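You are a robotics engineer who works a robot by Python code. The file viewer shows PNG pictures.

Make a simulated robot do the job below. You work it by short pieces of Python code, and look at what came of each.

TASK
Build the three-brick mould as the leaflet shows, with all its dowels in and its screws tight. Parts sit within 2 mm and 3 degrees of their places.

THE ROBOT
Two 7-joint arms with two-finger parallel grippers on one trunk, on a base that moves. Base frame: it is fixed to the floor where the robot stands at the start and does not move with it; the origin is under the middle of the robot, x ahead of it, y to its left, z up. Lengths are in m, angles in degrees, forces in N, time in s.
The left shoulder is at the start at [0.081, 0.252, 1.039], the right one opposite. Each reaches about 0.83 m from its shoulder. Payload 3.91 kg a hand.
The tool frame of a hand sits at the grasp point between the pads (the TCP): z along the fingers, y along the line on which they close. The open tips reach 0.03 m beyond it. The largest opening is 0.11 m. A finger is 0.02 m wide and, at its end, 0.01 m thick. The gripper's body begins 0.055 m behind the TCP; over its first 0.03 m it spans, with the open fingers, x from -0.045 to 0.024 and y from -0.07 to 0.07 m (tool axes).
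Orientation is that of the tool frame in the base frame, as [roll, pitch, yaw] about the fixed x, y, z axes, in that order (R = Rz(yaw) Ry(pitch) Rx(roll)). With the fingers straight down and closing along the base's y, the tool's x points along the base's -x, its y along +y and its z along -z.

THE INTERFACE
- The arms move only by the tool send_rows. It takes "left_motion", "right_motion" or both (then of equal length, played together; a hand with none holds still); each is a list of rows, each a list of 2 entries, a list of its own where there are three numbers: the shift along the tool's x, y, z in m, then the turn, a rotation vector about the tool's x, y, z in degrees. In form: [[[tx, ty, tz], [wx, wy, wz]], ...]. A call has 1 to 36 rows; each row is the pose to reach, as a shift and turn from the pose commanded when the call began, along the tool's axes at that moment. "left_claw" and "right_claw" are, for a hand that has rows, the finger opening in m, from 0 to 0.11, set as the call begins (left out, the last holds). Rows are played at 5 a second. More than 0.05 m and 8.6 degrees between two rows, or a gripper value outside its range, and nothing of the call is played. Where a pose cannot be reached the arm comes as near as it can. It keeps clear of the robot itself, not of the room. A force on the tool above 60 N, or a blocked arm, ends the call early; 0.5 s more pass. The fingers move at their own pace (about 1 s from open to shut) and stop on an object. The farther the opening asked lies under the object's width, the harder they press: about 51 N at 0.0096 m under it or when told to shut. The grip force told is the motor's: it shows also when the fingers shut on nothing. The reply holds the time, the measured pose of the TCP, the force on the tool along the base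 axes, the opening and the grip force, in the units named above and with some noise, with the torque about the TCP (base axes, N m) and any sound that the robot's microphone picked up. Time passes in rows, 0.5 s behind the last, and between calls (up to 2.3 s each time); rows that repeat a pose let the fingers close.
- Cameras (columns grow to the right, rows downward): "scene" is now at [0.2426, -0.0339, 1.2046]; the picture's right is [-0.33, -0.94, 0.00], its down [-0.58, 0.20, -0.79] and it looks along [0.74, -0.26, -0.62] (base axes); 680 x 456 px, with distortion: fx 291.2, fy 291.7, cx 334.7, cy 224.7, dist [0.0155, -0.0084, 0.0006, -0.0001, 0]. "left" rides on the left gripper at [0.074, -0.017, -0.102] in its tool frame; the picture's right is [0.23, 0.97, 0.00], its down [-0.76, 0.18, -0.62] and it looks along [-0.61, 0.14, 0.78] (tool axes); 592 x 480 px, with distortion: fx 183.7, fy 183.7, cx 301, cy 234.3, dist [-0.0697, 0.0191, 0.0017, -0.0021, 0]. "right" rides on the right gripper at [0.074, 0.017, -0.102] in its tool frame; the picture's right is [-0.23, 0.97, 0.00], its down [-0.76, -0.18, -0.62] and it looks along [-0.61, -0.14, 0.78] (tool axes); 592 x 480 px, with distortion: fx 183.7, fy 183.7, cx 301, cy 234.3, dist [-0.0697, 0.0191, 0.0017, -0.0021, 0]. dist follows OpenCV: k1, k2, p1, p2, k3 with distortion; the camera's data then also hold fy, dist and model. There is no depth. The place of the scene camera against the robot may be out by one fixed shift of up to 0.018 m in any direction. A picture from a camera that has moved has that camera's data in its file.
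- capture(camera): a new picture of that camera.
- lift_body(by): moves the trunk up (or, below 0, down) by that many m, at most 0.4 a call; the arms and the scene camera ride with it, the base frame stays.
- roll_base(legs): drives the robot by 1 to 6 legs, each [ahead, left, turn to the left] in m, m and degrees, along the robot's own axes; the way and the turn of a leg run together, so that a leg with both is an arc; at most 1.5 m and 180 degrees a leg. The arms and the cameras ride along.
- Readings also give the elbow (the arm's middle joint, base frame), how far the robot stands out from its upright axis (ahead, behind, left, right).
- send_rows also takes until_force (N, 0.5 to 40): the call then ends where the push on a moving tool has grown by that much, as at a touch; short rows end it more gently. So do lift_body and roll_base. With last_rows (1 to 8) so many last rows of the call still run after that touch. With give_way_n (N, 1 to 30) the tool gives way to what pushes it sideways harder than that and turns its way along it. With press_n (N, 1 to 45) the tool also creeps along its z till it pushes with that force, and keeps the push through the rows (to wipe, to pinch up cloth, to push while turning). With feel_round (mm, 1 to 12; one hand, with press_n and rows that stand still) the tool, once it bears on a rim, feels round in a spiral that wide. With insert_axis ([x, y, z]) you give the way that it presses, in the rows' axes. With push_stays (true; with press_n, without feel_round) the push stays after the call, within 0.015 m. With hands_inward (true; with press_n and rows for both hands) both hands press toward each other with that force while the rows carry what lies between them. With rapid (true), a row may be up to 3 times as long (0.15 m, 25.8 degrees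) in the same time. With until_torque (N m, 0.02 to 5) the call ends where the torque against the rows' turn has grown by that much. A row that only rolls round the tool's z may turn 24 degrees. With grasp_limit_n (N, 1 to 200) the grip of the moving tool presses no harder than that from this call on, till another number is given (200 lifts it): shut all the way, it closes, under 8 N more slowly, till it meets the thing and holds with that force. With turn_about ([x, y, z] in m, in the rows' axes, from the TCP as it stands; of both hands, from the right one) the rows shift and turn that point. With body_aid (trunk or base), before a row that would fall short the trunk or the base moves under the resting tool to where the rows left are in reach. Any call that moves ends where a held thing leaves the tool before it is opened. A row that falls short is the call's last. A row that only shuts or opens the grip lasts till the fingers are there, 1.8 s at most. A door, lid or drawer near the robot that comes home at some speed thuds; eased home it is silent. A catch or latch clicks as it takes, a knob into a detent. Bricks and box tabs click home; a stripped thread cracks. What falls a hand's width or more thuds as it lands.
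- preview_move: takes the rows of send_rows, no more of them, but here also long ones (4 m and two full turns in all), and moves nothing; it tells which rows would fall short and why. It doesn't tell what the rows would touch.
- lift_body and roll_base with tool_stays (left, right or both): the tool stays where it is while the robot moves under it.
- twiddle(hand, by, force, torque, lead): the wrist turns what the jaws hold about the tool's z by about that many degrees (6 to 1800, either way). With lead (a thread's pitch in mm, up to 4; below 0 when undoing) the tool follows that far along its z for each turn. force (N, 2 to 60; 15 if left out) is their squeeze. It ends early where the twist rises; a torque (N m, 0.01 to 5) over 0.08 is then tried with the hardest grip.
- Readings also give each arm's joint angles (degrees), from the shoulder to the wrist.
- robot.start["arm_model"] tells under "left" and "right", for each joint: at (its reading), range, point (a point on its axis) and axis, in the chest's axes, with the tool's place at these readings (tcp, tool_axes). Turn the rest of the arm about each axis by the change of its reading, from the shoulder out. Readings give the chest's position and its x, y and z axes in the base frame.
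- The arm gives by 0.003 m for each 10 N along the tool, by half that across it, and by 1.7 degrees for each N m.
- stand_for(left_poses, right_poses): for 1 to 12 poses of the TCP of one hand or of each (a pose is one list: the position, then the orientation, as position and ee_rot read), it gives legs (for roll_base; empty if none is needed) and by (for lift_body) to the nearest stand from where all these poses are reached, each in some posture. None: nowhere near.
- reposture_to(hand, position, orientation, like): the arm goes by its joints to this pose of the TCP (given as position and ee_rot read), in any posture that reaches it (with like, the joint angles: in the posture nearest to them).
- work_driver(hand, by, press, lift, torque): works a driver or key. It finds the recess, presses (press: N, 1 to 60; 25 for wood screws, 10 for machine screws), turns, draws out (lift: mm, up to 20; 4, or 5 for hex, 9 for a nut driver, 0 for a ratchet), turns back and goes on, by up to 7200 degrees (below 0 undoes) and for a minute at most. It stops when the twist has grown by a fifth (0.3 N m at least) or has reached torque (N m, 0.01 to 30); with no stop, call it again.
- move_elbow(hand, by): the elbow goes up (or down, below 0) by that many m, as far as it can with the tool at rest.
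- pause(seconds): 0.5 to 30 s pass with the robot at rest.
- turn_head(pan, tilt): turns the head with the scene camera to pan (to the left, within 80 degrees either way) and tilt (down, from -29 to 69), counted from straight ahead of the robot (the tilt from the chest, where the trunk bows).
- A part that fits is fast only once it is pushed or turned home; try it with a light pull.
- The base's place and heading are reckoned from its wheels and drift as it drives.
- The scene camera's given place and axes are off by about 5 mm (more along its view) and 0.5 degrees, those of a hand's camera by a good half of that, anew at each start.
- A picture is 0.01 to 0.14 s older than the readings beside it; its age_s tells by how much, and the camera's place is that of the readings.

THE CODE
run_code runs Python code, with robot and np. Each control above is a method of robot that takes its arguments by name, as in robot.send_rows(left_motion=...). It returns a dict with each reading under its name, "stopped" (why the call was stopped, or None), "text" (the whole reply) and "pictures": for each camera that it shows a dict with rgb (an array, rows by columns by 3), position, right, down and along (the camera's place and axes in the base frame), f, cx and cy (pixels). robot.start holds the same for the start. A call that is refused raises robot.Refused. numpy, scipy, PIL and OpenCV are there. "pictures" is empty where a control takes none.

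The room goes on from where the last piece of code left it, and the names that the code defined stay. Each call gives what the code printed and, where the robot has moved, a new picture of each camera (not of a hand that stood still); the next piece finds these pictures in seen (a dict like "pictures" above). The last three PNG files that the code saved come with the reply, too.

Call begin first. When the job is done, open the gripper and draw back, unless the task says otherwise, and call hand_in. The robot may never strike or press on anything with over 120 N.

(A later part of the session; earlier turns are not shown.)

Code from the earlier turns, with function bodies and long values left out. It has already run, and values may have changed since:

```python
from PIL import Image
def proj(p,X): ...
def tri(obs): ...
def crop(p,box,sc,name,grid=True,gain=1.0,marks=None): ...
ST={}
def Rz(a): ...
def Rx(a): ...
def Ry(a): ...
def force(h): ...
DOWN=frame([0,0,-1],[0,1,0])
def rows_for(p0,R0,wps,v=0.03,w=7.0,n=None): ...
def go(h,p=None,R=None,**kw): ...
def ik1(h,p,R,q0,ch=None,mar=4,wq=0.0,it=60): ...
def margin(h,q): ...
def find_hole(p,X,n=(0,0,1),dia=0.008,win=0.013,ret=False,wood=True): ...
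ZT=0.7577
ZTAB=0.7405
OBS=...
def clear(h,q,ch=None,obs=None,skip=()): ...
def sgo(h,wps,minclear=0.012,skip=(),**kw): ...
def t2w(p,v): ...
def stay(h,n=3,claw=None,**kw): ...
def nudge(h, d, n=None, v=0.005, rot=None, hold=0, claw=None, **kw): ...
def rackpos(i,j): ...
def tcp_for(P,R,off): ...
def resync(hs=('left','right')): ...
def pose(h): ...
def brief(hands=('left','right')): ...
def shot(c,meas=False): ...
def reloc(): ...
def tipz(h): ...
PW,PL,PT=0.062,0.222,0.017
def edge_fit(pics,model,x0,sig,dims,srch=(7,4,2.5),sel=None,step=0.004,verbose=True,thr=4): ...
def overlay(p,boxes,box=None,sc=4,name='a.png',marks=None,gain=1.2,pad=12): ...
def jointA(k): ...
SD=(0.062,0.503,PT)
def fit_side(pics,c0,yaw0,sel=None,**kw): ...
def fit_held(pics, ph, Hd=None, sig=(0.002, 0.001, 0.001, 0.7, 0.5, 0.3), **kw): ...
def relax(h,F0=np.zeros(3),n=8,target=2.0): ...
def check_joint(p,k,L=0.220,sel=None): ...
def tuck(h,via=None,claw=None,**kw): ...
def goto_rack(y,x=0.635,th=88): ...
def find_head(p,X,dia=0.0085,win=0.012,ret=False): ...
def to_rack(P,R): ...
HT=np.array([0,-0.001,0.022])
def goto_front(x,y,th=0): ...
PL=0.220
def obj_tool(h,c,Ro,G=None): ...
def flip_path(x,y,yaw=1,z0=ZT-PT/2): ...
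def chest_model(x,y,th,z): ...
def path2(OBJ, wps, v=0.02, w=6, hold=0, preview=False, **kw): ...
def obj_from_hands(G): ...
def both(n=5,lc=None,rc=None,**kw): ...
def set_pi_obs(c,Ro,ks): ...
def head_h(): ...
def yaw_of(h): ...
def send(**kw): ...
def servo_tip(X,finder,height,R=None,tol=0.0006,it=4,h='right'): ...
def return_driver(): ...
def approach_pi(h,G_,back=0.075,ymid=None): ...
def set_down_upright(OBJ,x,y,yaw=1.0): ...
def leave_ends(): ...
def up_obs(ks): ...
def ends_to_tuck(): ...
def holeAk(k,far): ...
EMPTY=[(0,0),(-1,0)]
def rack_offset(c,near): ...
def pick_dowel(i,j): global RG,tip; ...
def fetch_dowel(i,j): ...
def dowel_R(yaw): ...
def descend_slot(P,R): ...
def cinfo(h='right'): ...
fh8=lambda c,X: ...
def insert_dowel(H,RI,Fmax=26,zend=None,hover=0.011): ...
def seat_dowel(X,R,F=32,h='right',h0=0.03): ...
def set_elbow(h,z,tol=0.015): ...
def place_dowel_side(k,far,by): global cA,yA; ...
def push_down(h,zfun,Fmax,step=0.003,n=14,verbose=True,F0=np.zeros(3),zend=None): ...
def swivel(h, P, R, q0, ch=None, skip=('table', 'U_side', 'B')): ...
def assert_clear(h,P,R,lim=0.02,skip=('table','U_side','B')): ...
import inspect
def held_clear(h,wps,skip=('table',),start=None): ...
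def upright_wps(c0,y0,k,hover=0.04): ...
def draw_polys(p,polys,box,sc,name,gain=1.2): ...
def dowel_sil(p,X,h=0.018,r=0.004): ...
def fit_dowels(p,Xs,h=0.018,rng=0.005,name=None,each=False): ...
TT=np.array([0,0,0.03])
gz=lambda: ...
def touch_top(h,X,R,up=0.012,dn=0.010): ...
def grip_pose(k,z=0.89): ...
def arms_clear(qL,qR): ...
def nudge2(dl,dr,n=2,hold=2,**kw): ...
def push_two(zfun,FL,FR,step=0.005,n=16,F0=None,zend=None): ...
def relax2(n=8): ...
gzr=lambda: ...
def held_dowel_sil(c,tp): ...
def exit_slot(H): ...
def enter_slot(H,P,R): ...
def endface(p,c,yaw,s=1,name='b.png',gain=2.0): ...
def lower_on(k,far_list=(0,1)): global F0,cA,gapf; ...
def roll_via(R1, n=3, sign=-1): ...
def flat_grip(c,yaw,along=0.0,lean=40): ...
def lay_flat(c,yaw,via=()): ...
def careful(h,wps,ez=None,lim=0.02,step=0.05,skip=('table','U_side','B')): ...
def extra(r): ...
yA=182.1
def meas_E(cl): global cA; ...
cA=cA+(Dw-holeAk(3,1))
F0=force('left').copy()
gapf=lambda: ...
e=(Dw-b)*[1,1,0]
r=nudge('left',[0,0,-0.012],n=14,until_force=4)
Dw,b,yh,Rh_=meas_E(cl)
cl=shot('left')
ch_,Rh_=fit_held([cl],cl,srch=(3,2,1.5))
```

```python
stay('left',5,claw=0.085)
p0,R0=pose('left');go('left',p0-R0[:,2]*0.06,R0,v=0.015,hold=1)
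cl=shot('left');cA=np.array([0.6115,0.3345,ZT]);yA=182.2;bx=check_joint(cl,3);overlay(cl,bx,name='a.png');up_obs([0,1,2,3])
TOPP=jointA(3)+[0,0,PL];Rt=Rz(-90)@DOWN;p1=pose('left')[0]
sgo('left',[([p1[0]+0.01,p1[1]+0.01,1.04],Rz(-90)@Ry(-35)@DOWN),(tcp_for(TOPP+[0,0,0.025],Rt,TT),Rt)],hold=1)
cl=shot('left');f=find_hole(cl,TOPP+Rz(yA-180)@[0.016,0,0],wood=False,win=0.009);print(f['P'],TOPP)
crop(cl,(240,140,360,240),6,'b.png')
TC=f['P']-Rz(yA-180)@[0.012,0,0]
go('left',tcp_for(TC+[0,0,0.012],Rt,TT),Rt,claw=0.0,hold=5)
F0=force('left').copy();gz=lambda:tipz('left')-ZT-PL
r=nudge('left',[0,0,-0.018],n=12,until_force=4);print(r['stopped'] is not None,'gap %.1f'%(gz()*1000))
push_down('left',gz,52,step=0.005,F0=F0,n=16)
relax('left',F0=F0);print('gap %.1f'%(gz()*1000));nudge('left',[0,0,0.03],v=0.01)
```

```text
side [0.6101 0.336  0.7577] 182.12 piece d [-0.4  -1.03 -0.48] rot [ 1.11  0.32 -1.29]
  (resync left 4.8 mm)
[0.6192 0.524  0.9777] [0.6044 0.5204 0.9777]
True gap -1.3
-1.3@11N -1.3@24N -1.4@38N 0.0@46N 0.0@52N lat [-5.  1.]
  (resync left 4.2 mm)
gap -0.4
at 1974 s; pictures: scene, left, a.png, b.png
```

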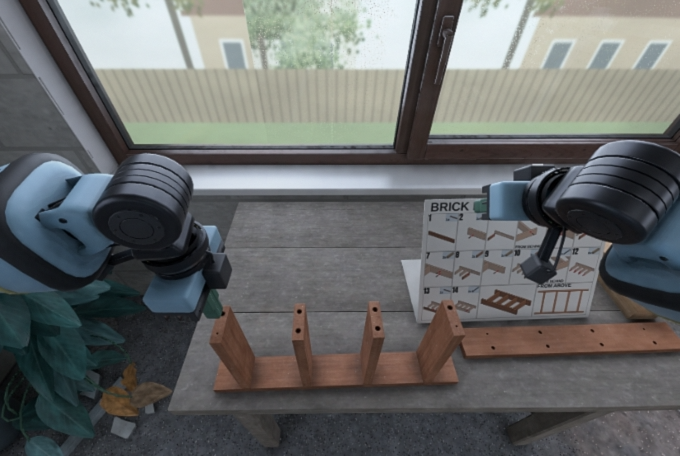

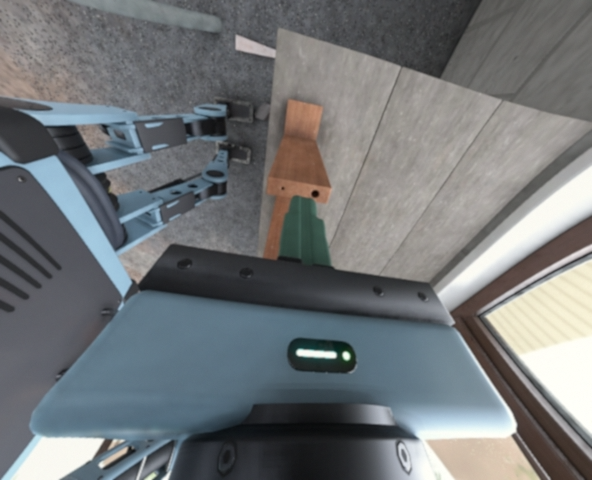

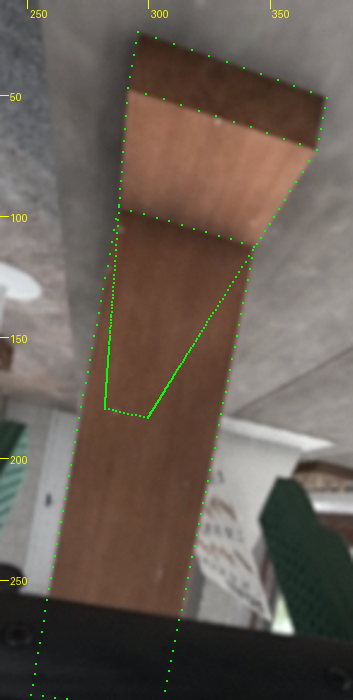

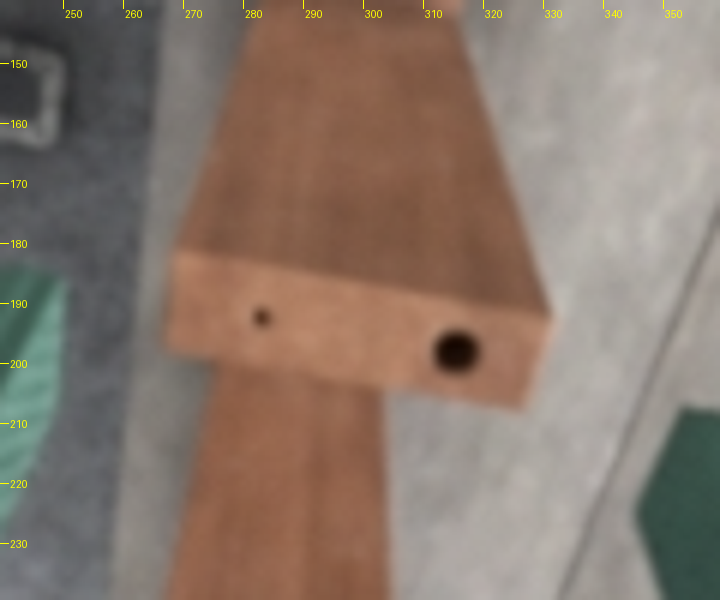

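```python
def top_yaw(pics,k,z=None):
    J=jointA(k);md=lambda x:(np.array([x[0],x[1],ZT+PL/2+x[3]]),Rz(x[2])@Rx(90))
    x=edge_fit(pics,md,[J[0],J[1],yA,0],[0.004,0.004,3,0.001],(PW,PL,PT),srch=(5,3,1.5),sel=lambda P:P[1]>PL/2-0.001,step=0.002,verbose=False);return x
go('left',tcp_for(TOPP+[0,-0.05,0.04],Rt,TT),Rt,claw=0.085,hold=4)
cl=shot('left');x3=top_yaw([cl],3);cs,ys=fit_side([cl],cA,yA,srch=(4,2.5,1.5));print('E2',x3,'side',ys)
overlay(cl,[(cs-[0,0,PT/2],Rz(ys),SD),(np.array([x3[0],x3[1],ZT+PL/2+x3[3]]),Rz(x3[2])@Rx(90),(PW,PL,PT))],box=(240,60,370,200),sc=6,name='a.png')
go('left',tcp_for(jointA(2)+[0,-0.05,PL+0.04],Rt,TT),Rt,hold=3)
cl=shot('left');x2=top_yaw([cl],2);print('Db',x2)
go('left',tcp_for(jointA(1)+[0,-0.05,PL+0.04],Rt,TT),Rt,hold=3)
cl=shot('left');x1=top_yaw([cl],1);print('Da',x1)
tuck('left',via=[([0.66,0.4,1.12],Rz(-60)@Ry(-20)@DOWN)])
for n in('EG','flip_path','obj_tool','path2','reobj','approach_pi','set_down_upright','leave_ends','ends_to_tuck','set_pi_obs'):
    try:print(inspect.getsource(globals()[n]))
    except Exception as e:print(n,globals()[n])
```

```text
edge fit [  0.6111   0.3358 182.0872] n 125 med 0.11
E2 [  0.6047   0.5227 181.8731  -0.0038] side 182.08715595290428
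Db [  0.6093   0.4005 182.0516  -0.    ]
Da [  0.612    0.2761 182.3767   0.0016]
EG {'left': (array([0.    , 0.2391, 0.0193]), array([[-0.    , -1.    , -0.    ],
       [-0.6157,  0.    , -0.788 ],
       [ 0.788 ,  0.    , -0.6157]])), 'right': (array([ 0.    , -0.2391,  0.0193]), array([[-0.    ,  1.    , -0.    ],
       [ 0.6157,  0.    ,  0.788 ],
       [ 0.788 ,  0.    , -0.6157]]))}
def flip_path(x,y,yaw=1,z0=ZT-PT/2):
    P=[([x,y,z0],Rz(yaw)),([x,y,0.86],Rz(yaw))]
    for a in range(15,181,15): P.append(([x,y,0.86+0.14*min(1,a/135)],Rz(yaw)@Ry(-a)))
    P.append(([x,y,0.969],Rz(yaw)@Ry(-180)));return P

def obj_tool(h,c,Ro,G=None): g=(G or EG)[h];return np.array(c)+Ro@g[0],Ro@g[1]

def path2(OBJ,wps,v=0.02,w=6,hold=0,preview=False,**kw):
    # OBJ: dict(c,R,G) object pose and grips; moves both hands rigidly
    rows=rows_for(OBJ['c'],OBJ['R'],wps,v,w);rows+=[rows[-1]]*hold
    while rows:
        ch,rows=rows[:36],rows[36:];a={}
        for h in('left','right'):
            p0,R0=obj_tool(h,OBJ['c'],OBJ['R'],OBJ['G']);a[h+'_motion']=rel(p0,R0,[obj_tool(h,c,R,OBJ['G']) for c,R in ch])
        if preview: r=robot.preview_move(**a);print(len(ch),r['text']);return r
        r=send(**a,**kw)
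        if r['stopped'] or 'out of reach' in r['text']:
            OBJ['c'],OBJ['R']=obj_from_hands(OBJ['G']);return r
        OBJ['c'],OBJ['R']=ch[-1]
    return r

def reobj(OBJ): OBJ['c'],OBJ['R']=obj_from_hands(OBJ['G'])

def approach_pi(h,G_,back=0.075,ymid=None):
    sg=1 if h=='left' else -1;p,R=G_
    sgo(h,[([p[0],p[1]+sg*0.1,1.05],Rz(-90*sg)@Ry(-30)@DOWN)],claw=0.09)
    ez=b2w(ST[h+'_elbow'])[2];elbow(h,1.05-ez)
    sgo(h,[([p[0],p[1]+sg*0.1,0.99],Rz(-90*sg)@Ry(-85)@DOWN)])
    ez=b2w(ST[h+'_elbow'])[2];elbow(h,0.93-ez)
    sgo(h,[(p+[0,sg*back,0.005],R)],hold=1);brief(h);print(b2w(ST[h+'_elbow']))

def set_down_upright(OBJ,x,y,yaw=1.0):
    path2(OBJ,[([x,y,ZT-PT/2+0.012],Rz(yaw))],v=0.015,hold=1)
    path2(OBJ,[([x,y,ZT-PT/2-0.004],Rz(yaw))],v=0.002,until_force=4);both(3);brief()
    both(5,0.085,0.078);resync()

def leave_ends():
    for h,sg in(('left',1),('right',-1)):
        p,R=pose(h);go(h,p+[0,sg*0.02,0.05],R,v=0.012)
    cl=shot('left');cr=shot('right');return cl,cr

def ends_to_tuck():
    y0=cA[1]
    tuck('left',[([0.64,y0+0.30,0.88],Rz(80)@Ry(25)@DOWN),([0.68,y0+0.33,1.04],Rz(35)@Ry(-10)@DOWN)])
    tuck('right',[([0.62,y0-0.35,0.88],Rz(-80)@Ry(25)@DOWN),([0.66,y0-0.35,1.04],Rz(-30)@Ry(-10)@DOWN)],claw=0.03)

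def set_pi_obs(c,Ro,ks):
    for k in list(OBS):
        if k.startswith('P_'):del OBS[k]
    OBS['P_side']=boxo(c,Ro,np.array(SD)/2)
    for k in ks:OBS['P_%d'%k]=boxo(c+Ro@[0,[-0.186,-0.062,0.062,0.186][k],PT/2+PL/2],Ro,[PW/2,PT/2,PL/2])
at 1984 s; pictures: scene, left, a.png
```

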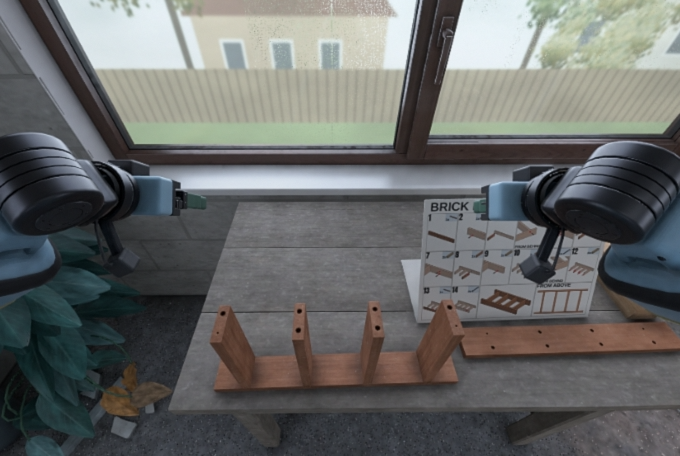

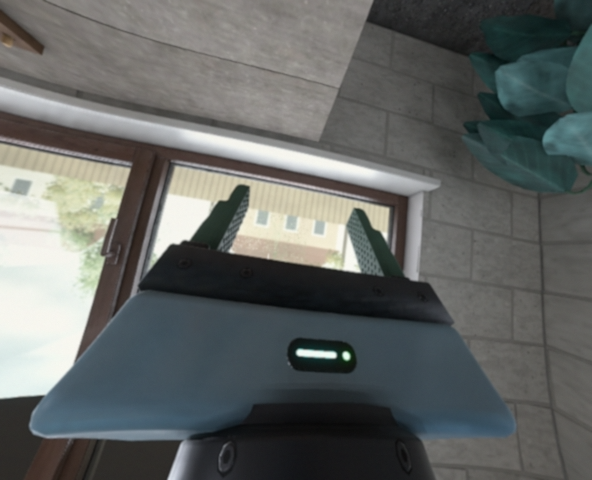

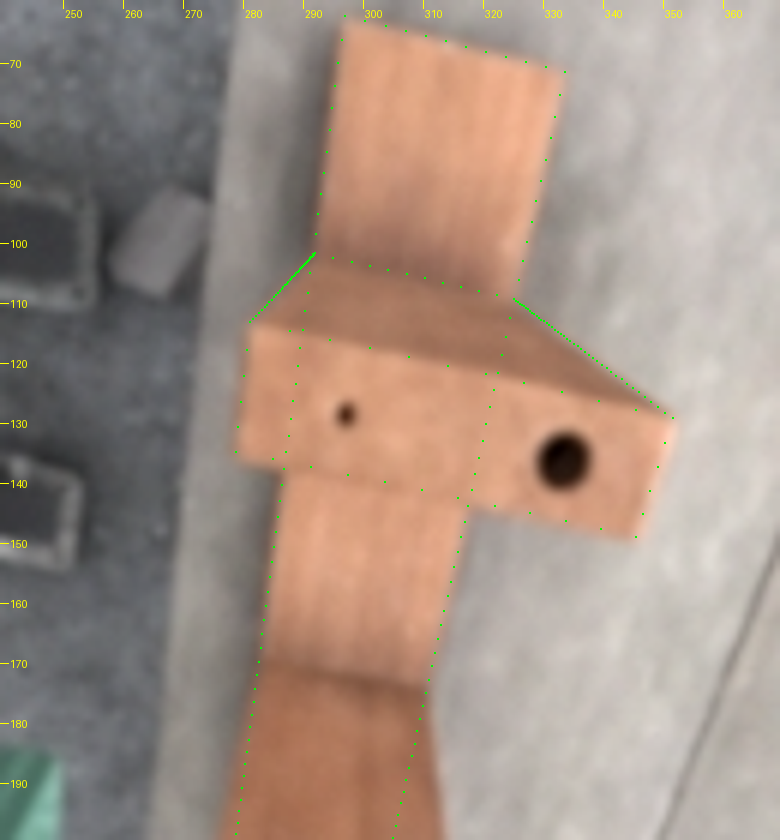

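```python
ch=chest_model(0.235,0,0,1.25)
qd=np.array([110,20,-95,110,90,-90,60.])
for ry in(-0.19,-0.1,-0.03,0.03,0.1):
    for rx in(0.36,0.40):
        out=[]
        for z in(1.16,1.125):
            q,e=ik1('right',np.array([0.235+rx,ry,z]),Rz(30)@DOWN,qd,ch,mar=3,it=80);out.append('%.4f %s m%.0f'%(e,np.round(q).astype(int),margin('right',q).min()))
        print(ry,rx,' | '.join(out))
print([j['range'] for j in robot.start['arm_model']['right']['joints']] if 'joints' in robot.start['arm_model']['right'] else robot.start['arm_model']['right'].keys())
```

```text
-0.19 0.36 0.0000 [116  48 -88 122 106 -96  45] m19 | 0.0000 [112  48 -90 124 101 -93  46] m20
-0.19 0.4 0.0000 [115  45 -89 114 104 -96  40] m19 | 0.0000 [112  45 -91 115 100 -93  40] m22
-0.1 0.36 0.0000 [115  32 -87 116 105 -94  55] m21 | 0.0001 [112  32 -89 118 101 -91  56] m24
-0.1 0.4 0.0000 [114  30 -88 108 104 -95  49] m20 | 0.0000 [111  31 -90 110 100 -92  49] m23
-0.03 0.36 0.0001 [114  20 -86 109 105 -94  60] m21 | 0.0000 [111  20 -89 111 101 -91  61] m24
-0.03 0.4 0.0000 [114  19 -88 101 103 -94  53] m21 | 0.0001 [111  19 -90 103 100 -91  54] m24
0.03 0.36 0.0000 [114   9 -86 101 104 -94  62] m21 | 0.0000 [111  10 -89 102 100 -91  63] m24
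0.03 0.4 0.0000 [114   9 -87  93 103 -94  55] m21 | 0.0000 [110   9 -89  94 100 -91  55] m24
0.1 0.36 0.0000 [114  -3 -86  88 103 -94  62] m20 | 0.0000 [110  -2 -88  90 100 -91  63] m21
0.1 0.4 0.0000 [113  -4 -87  80 102 -94  54] m19 | 0.0000 [110  -3 -89  82  99 -92  55] m20
dict_keys(['at', 'range', 'point', 'axis', 'slides', 'tcp', 'tool_axes'])
at 1984 s; pictures: none, as the robot has not moved
```

```python
p=goto_front(0.235,0.33);cs,ys=fit_side([p],cA,yA,srch=(4,2.5,1.5));cA,yA=cs,ys;up_obs([0,1,2,3])
def to_ends(c,yaw,dy=0.0):
    Ro=Rz(yaw);y0=c[1]
    for h,sg,via in(('left',1,[([0.68,y0+0.31,1.0],Rz(35)@Ry(-10)@DOWN),([0.64,y0+0.31,0.88],Rz(80)@Ry(25)@DOWN)]),('right',-1,[([0.66,y0-0.35,1.02],Rz(-35)@Ry(-10)@DOWN),([0.62,y0-0.35,0.88],Rz(-80)@Ry(25)@DOWN)])):
        P,R=obj_tool(h,c,Ro);w=via+[(P+[0,sg*0.02,0.05],R)]
        sgo(h,w,hold=1,claw=0.085 if h=='left' else 0.08,minclear=0.015);cinfo(h)
c0=np.array([cA[0],cA[1],ZT-PT/2]);to_ends(c0,yA-180)
cl=shot('left');cr=shot('right');cs,ys=fit_side([cl,cr],cA,yA,srch=(5,3,2),sel=lambda P:abs(P[1])>0.2)
overlay(cl,[(cs-[0,0,PT/2],Rz(ys),SD)],name='a.png');overlay(cr,[(cs-[0,0,PT/2],Rz(ys),SD)],name='b.png')
```

```text
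reloc shift [-0.   0.1] rot -0.10 inl 11 / 11 med 0.23
at [ 0.2346  0.3257 -0.2253]
edge fit [  0.6109   0.3349 182.2785] n 353 med 0.12
clear (0.079, 'U_3', 'cam') [0.31 0.81 1.01] [ 18.  47. -25.  90. 100. -68.  93.]
clear (0.074, 'leaf', 'body') [ 0.34 -0.14  1.01] [ 26.  44. -30.  85.  99. -72.  92.]
edge fit [  0.6096   0.335  181.993 ] n 128 med 0.49
at 1995 s; pictures: scene, right, left, a.png, b.png
```

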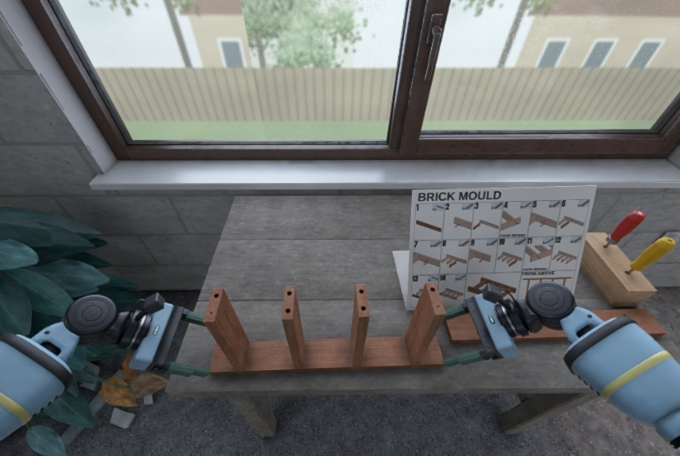

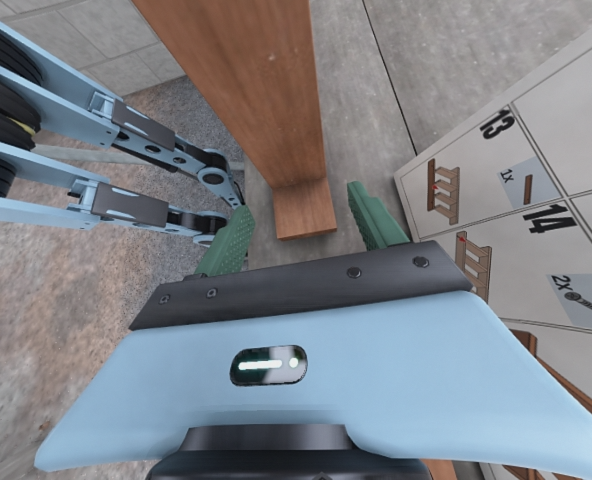

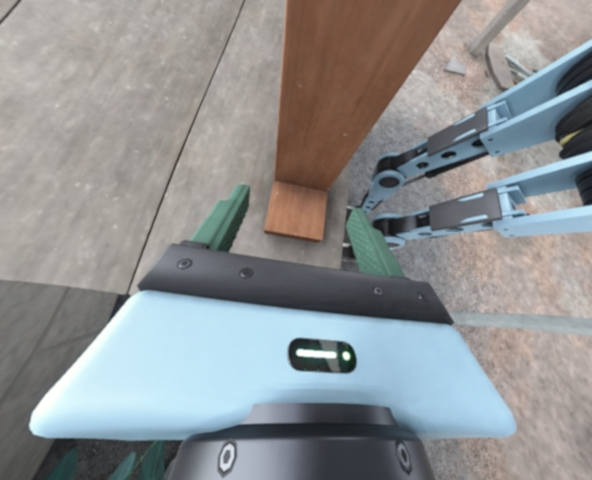

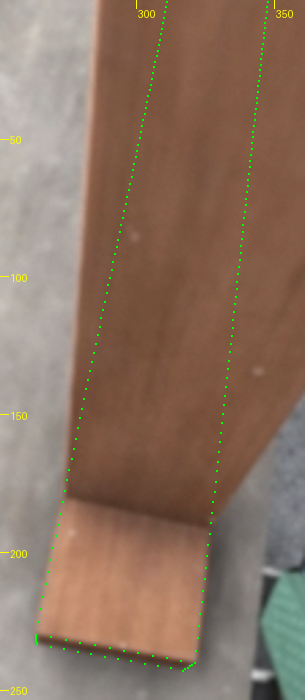

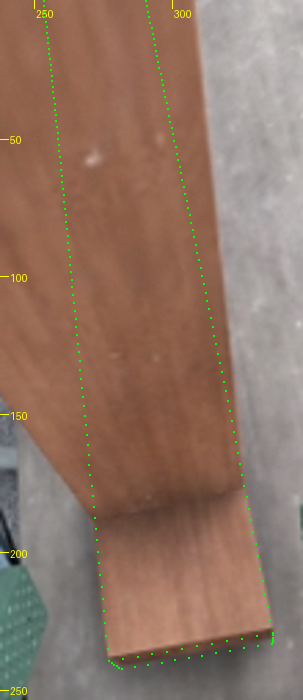

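```python
def grip_ends(c,yaw):
    Ro=Rz(yaw)
    for h in('left','right'):
        P,R=obj_tool(h,c,Ro);go(h,P+[0,0,0.022],R,v=0.012)
        r=go(h,P,R,v=0.005,until_force=5,hold=1)
        if r['stopped']:raise RuntimeError('touched '+h)
    both(7,0.04,0.04);brief()
    return dict(c=np.array(c),R=Ro,G={h:(Ro.T@(pose(h)[0]-c),Ro.T@pose(h)[1]) for h in('left','right')})
def sim2(OBJ,wps,skip=()):
    rows=rows_for(OBJ['c'],OBJ['R'],wps,0.03,8)
    for h in('left','right'):
        q=np.array(ST[h+'_joint angles'],float);worst=(9,);em=0;mm=99
        for c,R in rows:
            q,e=ik1(h,*obj_tool(h,c,R,OBJ['G']),q,mar=1,it=15);em=max(em,e);mm=min(mm,margin(h,q).min());cc=clear(h,q,skip=[k for k in OBS if k.startswith(('U_','P_'))]+list(skip))
            if cc[0]<worst[0]:worst=cc
        print(h,'err %.4f mar %.0f'%(em,mm),worst,np.round(q))
cA,yA=(cA+cs)/2,(yA+ys)/2;c0=np.array([cA[0],cA[1],ZT-PT/2])
OBJ=grip_ends(c0,yA-180)
FP=flip_path(0.625,0.33,1);FP[0]=(c0+[0,0,0.02],OBJ['R']);sim2(OBJ,FP);path2(OBJ,FP,preview=True,v=0.04,w=8);
```

```text
L [0.6012 0.5752 0.7692] d [-0.2  1.3  0.7] z [ 0.026 -0.787 -0.617] y [-0.999 -0.038  0.006] F [2.7 0.2 1.5] T [-0.02 -0.02  0.  ] gap 0.0613 gf 50.9 J [ 19  41 -28  83  97 -66  89]
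R [0.6205 0.0958 0.7681] d [ 1.3 -0.1 -0.4] z [-0.03   0.786 -0.617] y [0.999 0.04  0.002] F [-1.3 -0.5  0.7] T [-0.    0.01  0.1 ] gap 0.0616 gf 50.9 J [ 26  38 -32  78  96 -69  86]
left err 0.0000 mar 6 (0.051, 'table', 'cam') [  22.    8.   14.   66.  132. -109.  -90.]
right err 0.0000 mar 4 (0.024, 'B', 'fore') [  24.    8.   12.   62.  132. -111.  -91.]
29 every row is in reach
at 2003 s; pictures: scene, right, left
```

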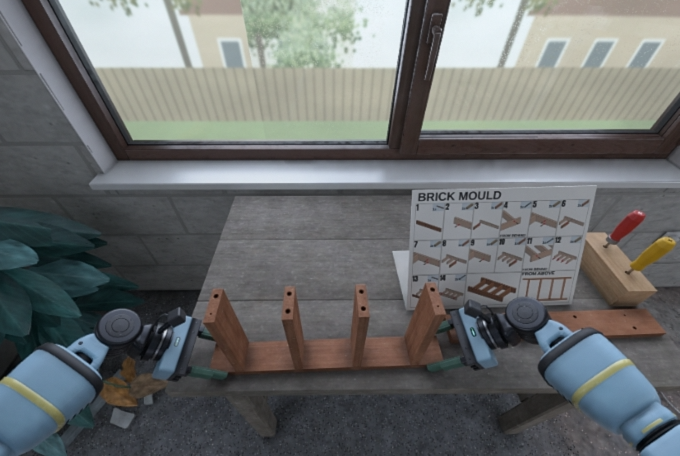

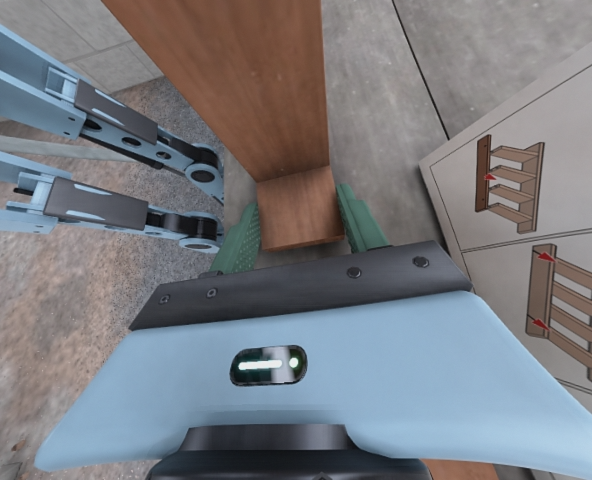

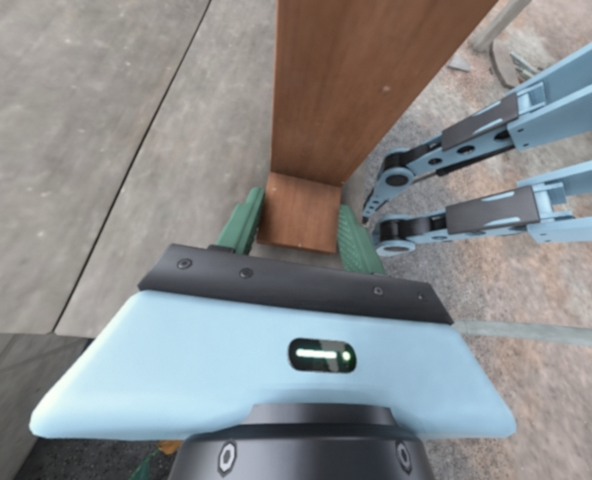

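```python
FP=flip_path(0.618,0.33,1);FP[0]=(c0+[0,0,0.02],OBJ['R'])
r=path2(OBJ,FP[:1],v=0.005,hold=1);brief()
r=path2(OBJ,FP[1:8],v=0.015,w=5,hold=1);print(r['stopped']);brief()
```

```text
L [0.6025 0.5744 0.7887] d [1.2 0.5 0.2] z [ 0.028 -0.788 -0.616] y [-0.999 -0.04   0.006] F [ 1.3  0.9 -3.6] T [-0.22 -0.03  0.24] gap 0.0613 gf 51.2 J [ 19  43 -27  87  97 -66  92]
R [0.6223 0.0969 0.7882] d [ 3.1  1.  -0.3] z [-0.029  0.785 -0.618] y [0.999 0.039 0.002] F [-0.9 -1.3 -5.5] T [-0.12 -0.02  0.17] gap 0.0616 gf 51.0 J [ 26  40 -32  82  96 -70  90]
None
L [0.5935 0.5685 0.9533] d [-0.6 -0.2 -0. ] z [ 0.629 -0.777  0.002] y [ 0.001 -0.001 -1.   ] F [ 0.4  1.6 -5.5] T [ 0.06 -0.29 -0.09] gap 0.0613 gf 50.9 J [-11  26   8 115 113 -46   5]
R [0.6044 0.0915 0.9529] d [ 0.9  0.6 -0.3] z [0.609 0.793 0.002] y [-0.004  0.001  1.   ] F [-0.2 -1.7 -5.7] T [ 0.05 -0.27  0.24] gap 0.0616 gf 50.7 J [ -8  27   6 114 113 -47   6]
at 2010 s; pictures: scene, right, left
```

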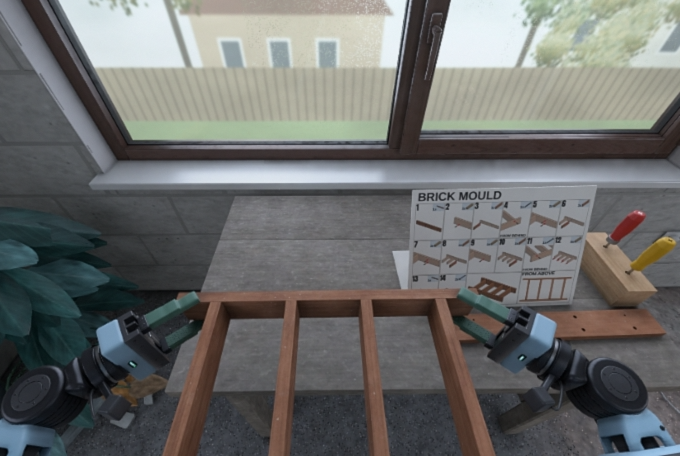

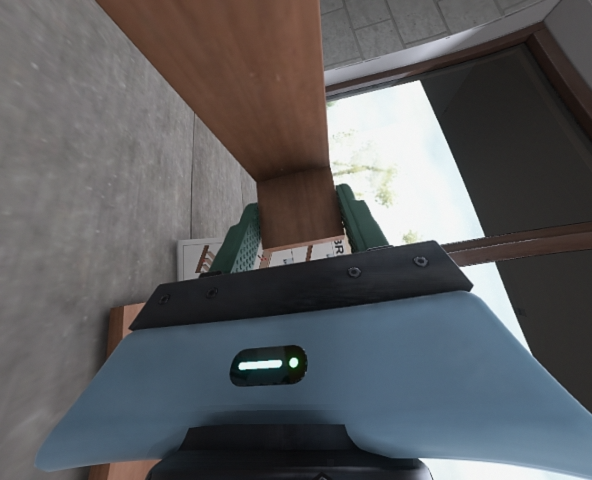

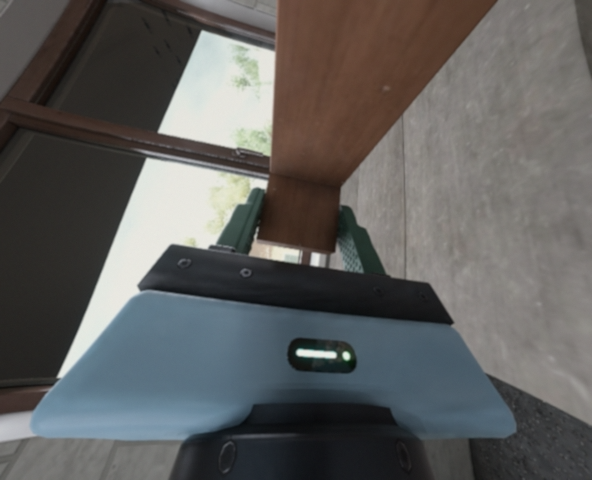

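```python
RPI=Rz(1)@Ry(180)
r=path2(OBJ,FP[8:-1],v=0.015,w=5,hold=1);print(r['stopped']);brief();cinfo('right')
r=path2(OBJ,[([0.612,0.33,0.979],RPI)],v=0.006,hold=2);cinfo('right');Fl,Fr=force('left').copy(),force('right').copy()
r=path2(OBJ,[([0.612,0.33,0.963],RPI)],v=0.001,until_force=3.5);both(3);brief();print(obj_from_hands(OBJ['G']));cinfo('right')
```

```text
None
L [0.6128 0.57   0.9795] d [-0.4  0.6 -0.7] z [ 0.028 -0.792  0.61 ] y [ 1.     0.024 -0.015] F [ 0.2  1.1 -5.8] T [ 0.33  0.02 -0.01] gap 0.0613 gf 50.7 J [  18    7   16   76  132 -105  -84]
R [0.6242 0.0905 0.9805] d [ 0.9 -0.5  0. ] z [-0.009  0.783  0.622] y [-1.    -0.021  0.012] F [-1.  -0.8 -3.7] T [ 0.14 -0.01  0.56] gap 0.0616 gf 50.6 J [  21    7   14   72  133 -107  -84]
clear (0.061, 'U_0', 'cam') [0.34 0.03 0.93] [  21.    7.   14.   72.  133. -107.  -84.]
clear (0.061, 'U_0', 'cam') [0.33 0.03 0.93] [  21.    7.   14.   68.  132. -109.  -87.]
L [0.6073 0.5703 0.9485] d [ 0.3 -0.3  0. ] z [ 0.026 -0.79   0.613] y [ 1.     0.02  -0.016] F [ 1.3  1.7 -2.7] T [ 0.22  0.01 -0.02] gap 0.0613 gf 50.9 J [  18    8   15   69  132 -109  -89]
R [0.6168 0.0901 0.9502] d [ 0.3 -0.3  0.2] z [-0.005  0.784  0.621] y [-1.    -0.016  0.013] F [-0.3 -0.1 -4.4] T [0.27 0.05 0.6 ] gap 0.0616 gf 51.0 J [  21    8   14   66  131 -110  -89]
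(array([0.6123, 0.3302, 0.9687]), array([[-0.9997, -0.0204, -0.0125],
       [-0.0204,  0.9998,  0.005 ],
       [ 0.0124,  0.0053, -0.9999]]))
clear (0.061, 'U_0', 'cam') [0.33 0.02 0.93] [  21.    8.   14.   66.  131. -110.  -89.]
at 2021 s; pictures: scene, right, left
```

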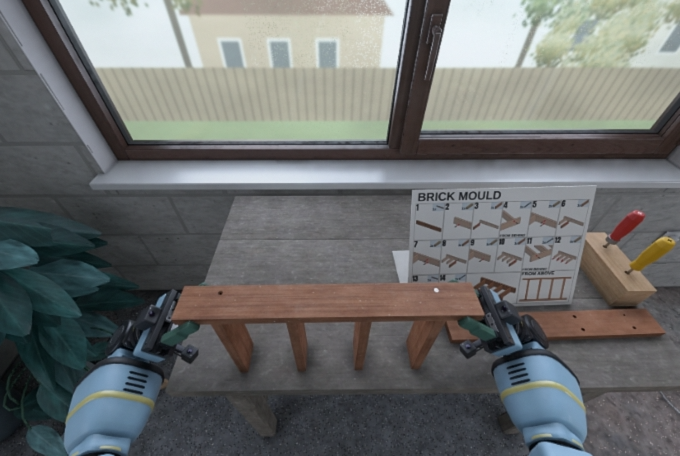

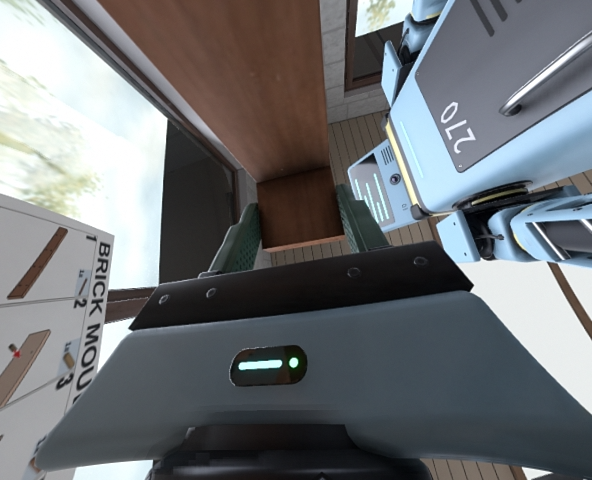

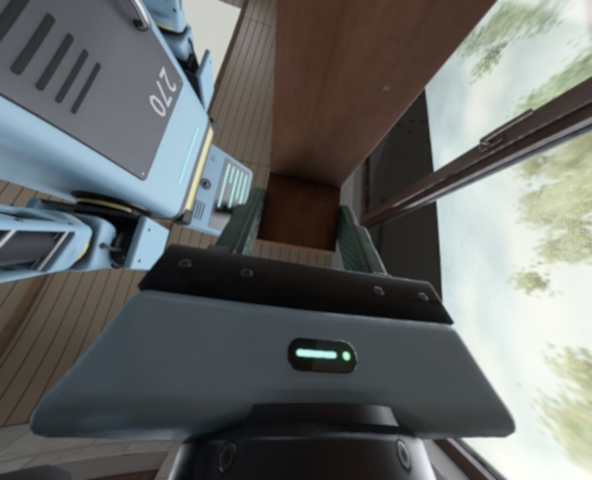

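```python
nudge2([0,0,-0.0015],[0,0,-0.0015],n=2,hold=3);brief()
GPI={h:pose(h) for h in('left','right')};cP,RP=obj_from_hands(OBJ['G'])
both(7,0.088,0.088);resync();brief()
nudge2([0,0.075,0.004],[0,-0.075,0.004],n=8,hold=1)
for k in list(OBS):
    if k.startswith('U_'):del OBS[k]
cP=np.array([cP[0],cP[1],ZTAB+PL+PT/2]);set_pi_obs(cP,Rz(1.15)@Ry(180),[0,1,2,3])
def leave_pi(h):
    sg=1 if h=='left' else -1;p=GPI[h][0]
    sgo(h,[([p[0],p[1]+sg*0.1,0.99],Rz(-90*sg)@Ry(-85)@DOWN),([p[0],p[1]+sg*0.1,1.07],Rz(-90*sg)@Ry(-30)@DOWN)],minclear=0.015);cinfo(h)
    tuck(h,claw=0.085 if h=='left' else 0.03)
leave_pi('left');leave_pi('right')
p=reloc()
def fit_pi(pics,c,yaw,**kw):
    md=lambda x:(np.array([x[0],x[1],ZTAB+PL+PT/2]),Rz(x[2]))
    x=edge_fit(pics,md,[c[0],c[1],yaw],[0.005,0.005,1],SD,**kw);return md(x)[0],x[2]
cP,yP=fit_pi([p],cP,1.15);overlay(p,[(cP,Rz(yP),SD)],name='a.png')
```

```text
L [0.607  0.5702 0.9488] d [ 0.  -0.4  1.8] z [ 0.024 -0.789  0.614] y [ 1.     0.022 -0.012] F [0.4 0.8 3.5] T [ 0.3  -0.05  0.02] gap 0.0613 gf 51.3 J [  18    9   13   68  133 -108  -91]
R [0.6169 0.0904 0.9498] d [ 0.4 -0.1  1.3] z [-0.007  0.783  0.622] y [-1.    -0.017  0.01 ] F [-1.8 -3.1  2.8] T [0.24 0.   0.63] gap 0.0616 gf 51.4 J [  21   10   10   64  134 -110  -91]
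L [0.6069 0.5702 0.9488] d [0. 0. 0.] z [ 0.027 -0.788  0.615] y [ 1.     0.022 -0.016] F [-0.3 -0.3 -0.2] T [ 0.02  0.01 -0.01] gap 0.0884 gf 0.0 J [  18    9   13   69  133 -108  -90]
R [0.6165 0.0904 0.9499] d [0. 0. 0.] z [-0.007  0.784  0.621] y [-1.    -0.02   0.014] F [-0.1  0.1 -0.7] T [0.   0.02 0.01] gap 0.0875 gf 0.0 J [  21   10   10   65  134 -109  -91]
clear (0.169, 'P_side', 'body') [0.34 0.87 1.1 ] [  34.   60.   -8.  113.   97. -100.  -54.]
clear (0.171, 'P_side', 'body') [ 0.36 -0.2   1.1 ] [  39.   59.  -12.  111.   96. -101.  -54.]
reloc shift [-0.1  0.1] rot 0.04 inl 10 / 10 med 0.18
edge fit [0.61   0.3298 1.4181] n 402 med 0.09
at 2040 s; pictures: scene, right, left, a.png
```

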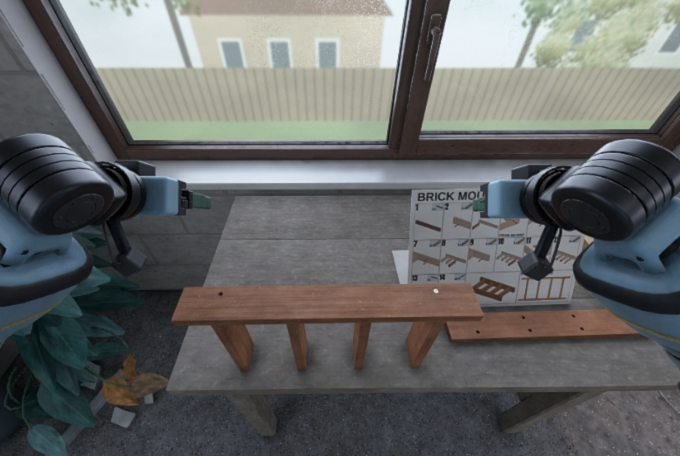

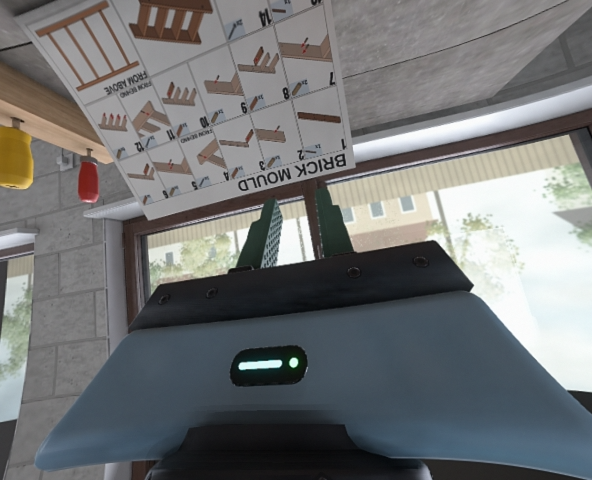

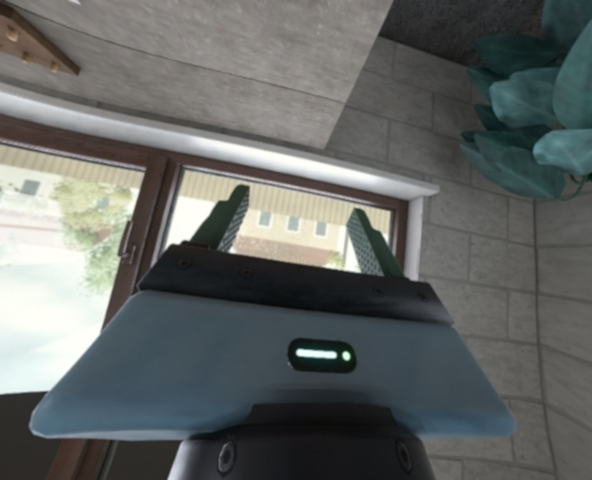

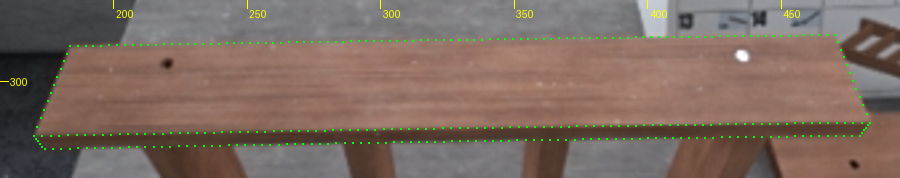

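```python
import linecache
ks=[k for k in linecache.cache if k.startswith('code')];print(len(ks))
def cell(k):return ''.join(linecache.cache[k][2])
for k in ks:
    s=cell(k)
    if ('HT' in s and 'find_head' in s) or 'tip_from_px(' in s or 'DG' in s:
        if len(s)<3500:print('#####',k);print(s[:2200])
```

```text
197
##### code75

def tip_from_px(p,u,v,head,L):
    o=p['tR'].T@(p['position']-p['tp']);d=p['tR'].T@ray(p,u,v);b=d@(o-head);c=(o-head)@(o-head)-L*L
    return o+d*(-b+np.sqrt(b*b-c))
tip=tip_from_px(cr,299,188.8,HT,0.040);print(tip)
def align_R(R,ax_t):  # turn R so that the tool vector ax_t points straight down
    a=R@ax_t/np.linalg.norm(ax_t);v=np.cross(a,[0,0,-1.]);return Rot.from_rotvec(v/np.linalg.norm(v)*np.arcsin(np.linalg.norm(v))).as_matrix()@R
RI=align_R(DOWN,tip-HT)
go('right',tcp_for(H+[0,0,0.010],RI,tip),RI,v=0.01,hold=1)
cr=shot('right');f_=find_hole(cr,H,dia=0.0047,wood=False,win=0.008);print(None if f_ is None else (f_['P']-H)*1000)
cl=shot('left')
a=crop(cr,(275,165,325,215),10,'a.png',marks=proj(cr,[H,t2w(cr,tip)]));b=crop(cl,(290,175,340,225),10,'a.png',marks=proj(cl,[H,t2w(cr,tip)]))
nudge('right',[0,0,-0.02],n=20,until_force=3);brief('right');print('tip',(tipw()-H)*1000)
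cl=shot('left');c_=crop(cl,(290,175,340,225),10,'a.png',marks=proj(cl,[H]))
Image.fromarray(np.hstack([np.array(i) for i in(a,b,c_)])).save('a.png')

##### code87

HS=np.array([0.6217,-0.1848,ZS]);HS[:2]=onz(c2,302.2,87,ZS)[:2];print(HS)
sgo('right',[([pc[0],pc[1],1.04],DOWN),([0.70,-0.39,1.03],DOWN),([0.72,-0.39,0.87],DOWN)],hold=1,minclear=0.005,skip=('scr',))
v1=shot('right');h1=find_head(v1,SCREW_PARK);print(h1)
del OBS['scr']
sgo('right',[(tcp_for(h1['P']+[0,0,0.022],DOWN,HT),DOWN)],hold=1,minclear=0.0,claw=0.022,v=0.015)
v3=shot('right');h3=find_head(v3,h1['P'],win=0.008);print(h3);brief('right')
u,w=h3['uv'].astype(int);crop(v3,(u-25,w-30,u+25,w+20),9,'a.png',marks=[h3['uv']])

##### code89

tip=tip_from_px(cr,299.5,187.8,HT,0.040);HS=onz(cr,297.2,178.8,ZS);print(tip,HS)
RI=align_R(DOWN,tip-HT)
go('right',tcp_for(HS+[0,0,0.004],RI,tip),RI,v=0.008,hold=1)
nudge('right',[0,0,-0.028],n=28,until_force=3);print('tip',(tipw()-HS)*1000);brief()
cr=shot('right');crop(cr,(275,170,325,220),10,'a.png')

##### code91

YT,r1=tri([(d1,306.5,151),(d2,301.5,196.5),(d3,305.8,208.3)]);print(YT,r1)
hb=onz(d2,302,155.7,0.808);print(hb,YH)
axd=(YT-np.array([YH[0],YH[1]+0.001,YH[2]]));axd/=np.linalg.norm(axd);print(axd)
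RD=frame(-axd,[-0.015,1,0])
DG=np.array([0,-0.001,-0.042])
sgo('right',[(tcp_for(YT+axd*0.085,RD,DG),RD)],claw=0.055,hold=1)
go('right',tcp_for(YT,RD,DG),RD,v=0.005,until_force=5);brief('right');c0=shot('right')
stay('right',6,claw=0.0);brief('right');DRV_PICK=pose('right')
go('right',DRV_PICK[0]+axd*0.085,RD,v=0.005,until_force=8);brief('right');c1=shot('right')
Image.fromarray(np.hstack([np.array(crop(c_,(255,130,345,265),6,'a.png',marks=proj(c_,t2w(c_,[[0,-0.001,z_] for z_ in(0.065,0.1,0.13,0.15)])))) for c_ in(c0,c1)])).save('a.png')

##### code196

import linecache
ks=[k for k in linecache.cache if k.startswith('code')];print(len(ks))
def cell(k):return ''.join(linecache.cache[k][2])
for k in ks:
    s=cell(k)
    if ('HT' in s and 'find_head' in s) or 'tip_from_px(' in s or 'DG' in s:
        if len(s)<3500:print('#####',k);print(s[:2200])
at 2040 s; pictures: none, as the robot has not moved
```

```python
set_elbow('left',1.12);set_elbow('right',1.12);set_pi_obs(cP,Rz(yP)@Ry(180),[0,1,2,3])
for yy in(0.3,0.1,-0.1,-0.35):
    ch=chest_model(0.24,yy,0,1.25);print(clear('left',ST['left_joint angles'],ch),clear('right',ST['right_joint angles'],ch))
goto_rack(-0.83)
RS=Rz(90)@DOWN;S0=rackpos(-1,1);SH_=S0*[1,1,0]+[0,0,0.785]
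to_rack([S0[0],S0[1]+0.03,0.85],RS);v1=shot('right');h1=find_head(v1,SH_);print(h1,S0)
sgo('right',[(tcp_for(h1['P']+[0,0,0.022],RS,HT),RS)],hold=1,skip=('table',),claw=0.022,v=0.015);v3=shot('right');h3=find_head(v3,h1['P'],win=0.008);print(h3);cinfo()
print(tri([(v1,*h1['uv']),(v3,*h3['uv'])]))
u,w=h3['uv'].astype(int);crop(v3,(u-25,w-30,u+25,w+20),9,'a.png',marks=[h3['uv']])
```

```text
(0.128, 'P_side', 'cam') (0.129, 'P_side', 'cam')
(0.127, 'P_side', 'up') (0.24, 'P_side', 'body')
(0.128, 'P_side', 'cam') (0.227, 'yel', 'body')
(0.134, 'P_side', 'up') (0.256, 'yel', 'body')
reloc shift [-2.5  8. ] rot 0.34 inl 27 / 27 med 0.19
reloc shift [-1.5  0.9] rot 0.16 inl 28 / 28 med 0.16
at [ 0.6346 -0.8303 88.2177]
{'P': array([ 1.0508, -0.2999,  0.785 ]), 'uv': array([289.8106, 153.3614]), 'd': np.float64(0.00903549221727398)} [ 1.0503 -0.2976  0.7625]
{'P': array([ 1.0502, -0.2993,  0.785 ]), 'uv': array([298.4251, 196.9037]), 'd': np.float64(0.008778180748160296)}
clear (0.09, 'leaf', 'body') [ 1.07 -0.6   1.07] [ 60.  37. -51.  57.  57. -82.  10.]
(array([ 1.0502, -0.3005,  0.7873]), [array([ 0.31, -0.07]), array([-0.31,  0.07])])
at 2061 s; pictures: scene, right, left, a.png
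```

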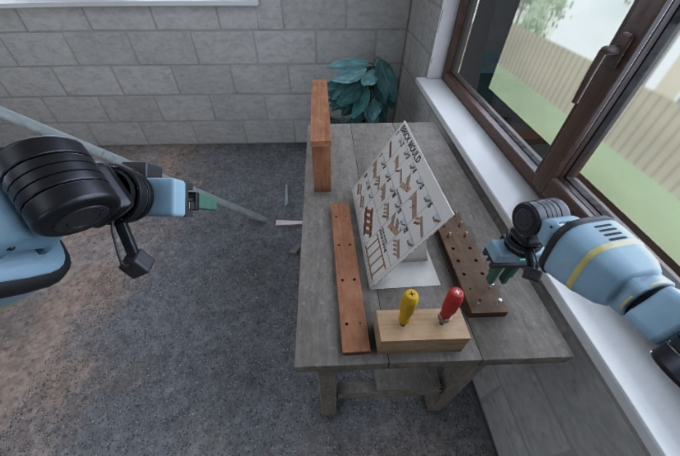

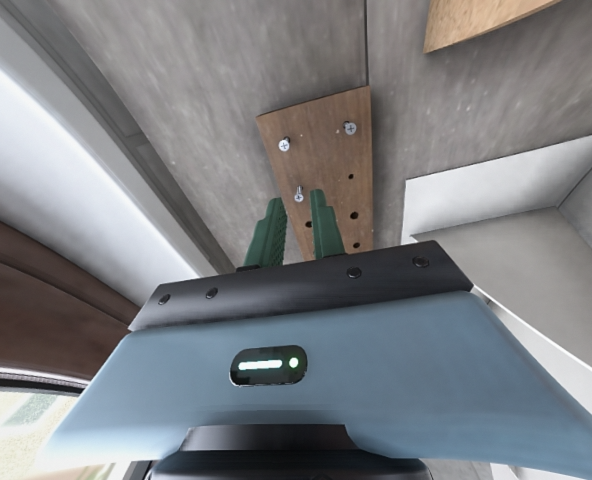

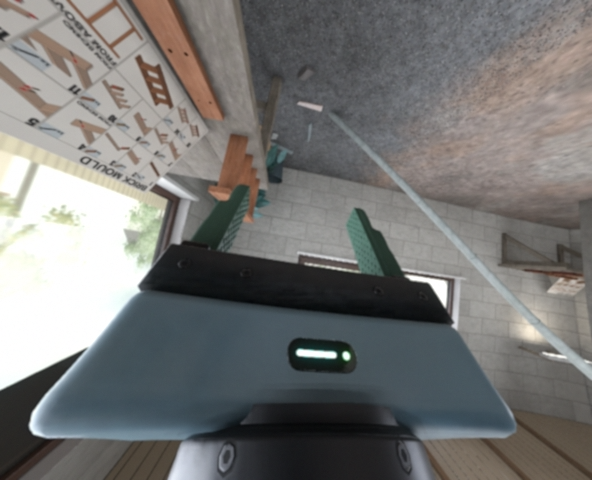

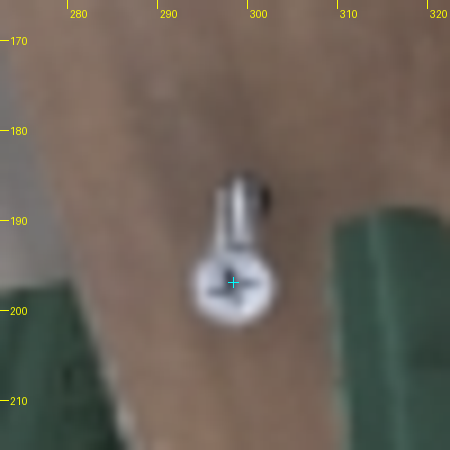

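```python
def grab_screw(P):
    r=go('right',tcp_for(P,RS,HT),RS,v=0.005,until_force=5,claw=0.02,hold=1);c0=shot('right')
    if r['stopped']:raise RuntimeError('touched')
    stay('right',5,claw=0.0);brief('right');c1=shot('right')
    r=nudge('right',[0,0,0.04],v=0.004,until_force=8);brief('right');c2=shot('right')
    nudge('right',[0.0,0.0,0.03],v=0.015);c3=shot('right')
    mk=[HT+[0,0,l] for l in(0,0.04)]
    Image.fromarray(np.hstack([np.array(crop(c_,(280,170,320,225),8,'a.png',gain=1.3,marks=proj(c_,t2w(c_,mk)))) for c_ in(c0,c1,c2,c3)])).save('a.png')
grab_screw(h3['P']);EMPTY.append((-1,1))
```

```text
R [ 1.0506 -0.299   0.8058] d [ 1.4  0.3 -1.2] z [-0.  0. -1.] y [-1.     0.001  0.   ] F [-0.  -0.9  0. ] T [-0.02  0.02  0.01] gap 0.006 gf 51.1 J [ 59  34 -51  53  56 -79   8]
R [ 1.0494 -0.3007  0.8478] d [ 0.1 -0.8  0.5] z [-0.    -0.002 -1.   ] y [-1.     0.001  0.   ] F [-0.4  0.3  0.8] T [ 0.   -0.03 -0.03] gap 0.006 gf 50.7 J [ 60  38 -50  60  57 -85  11]
at 2067 s; pictures: scene, right, a.png
```

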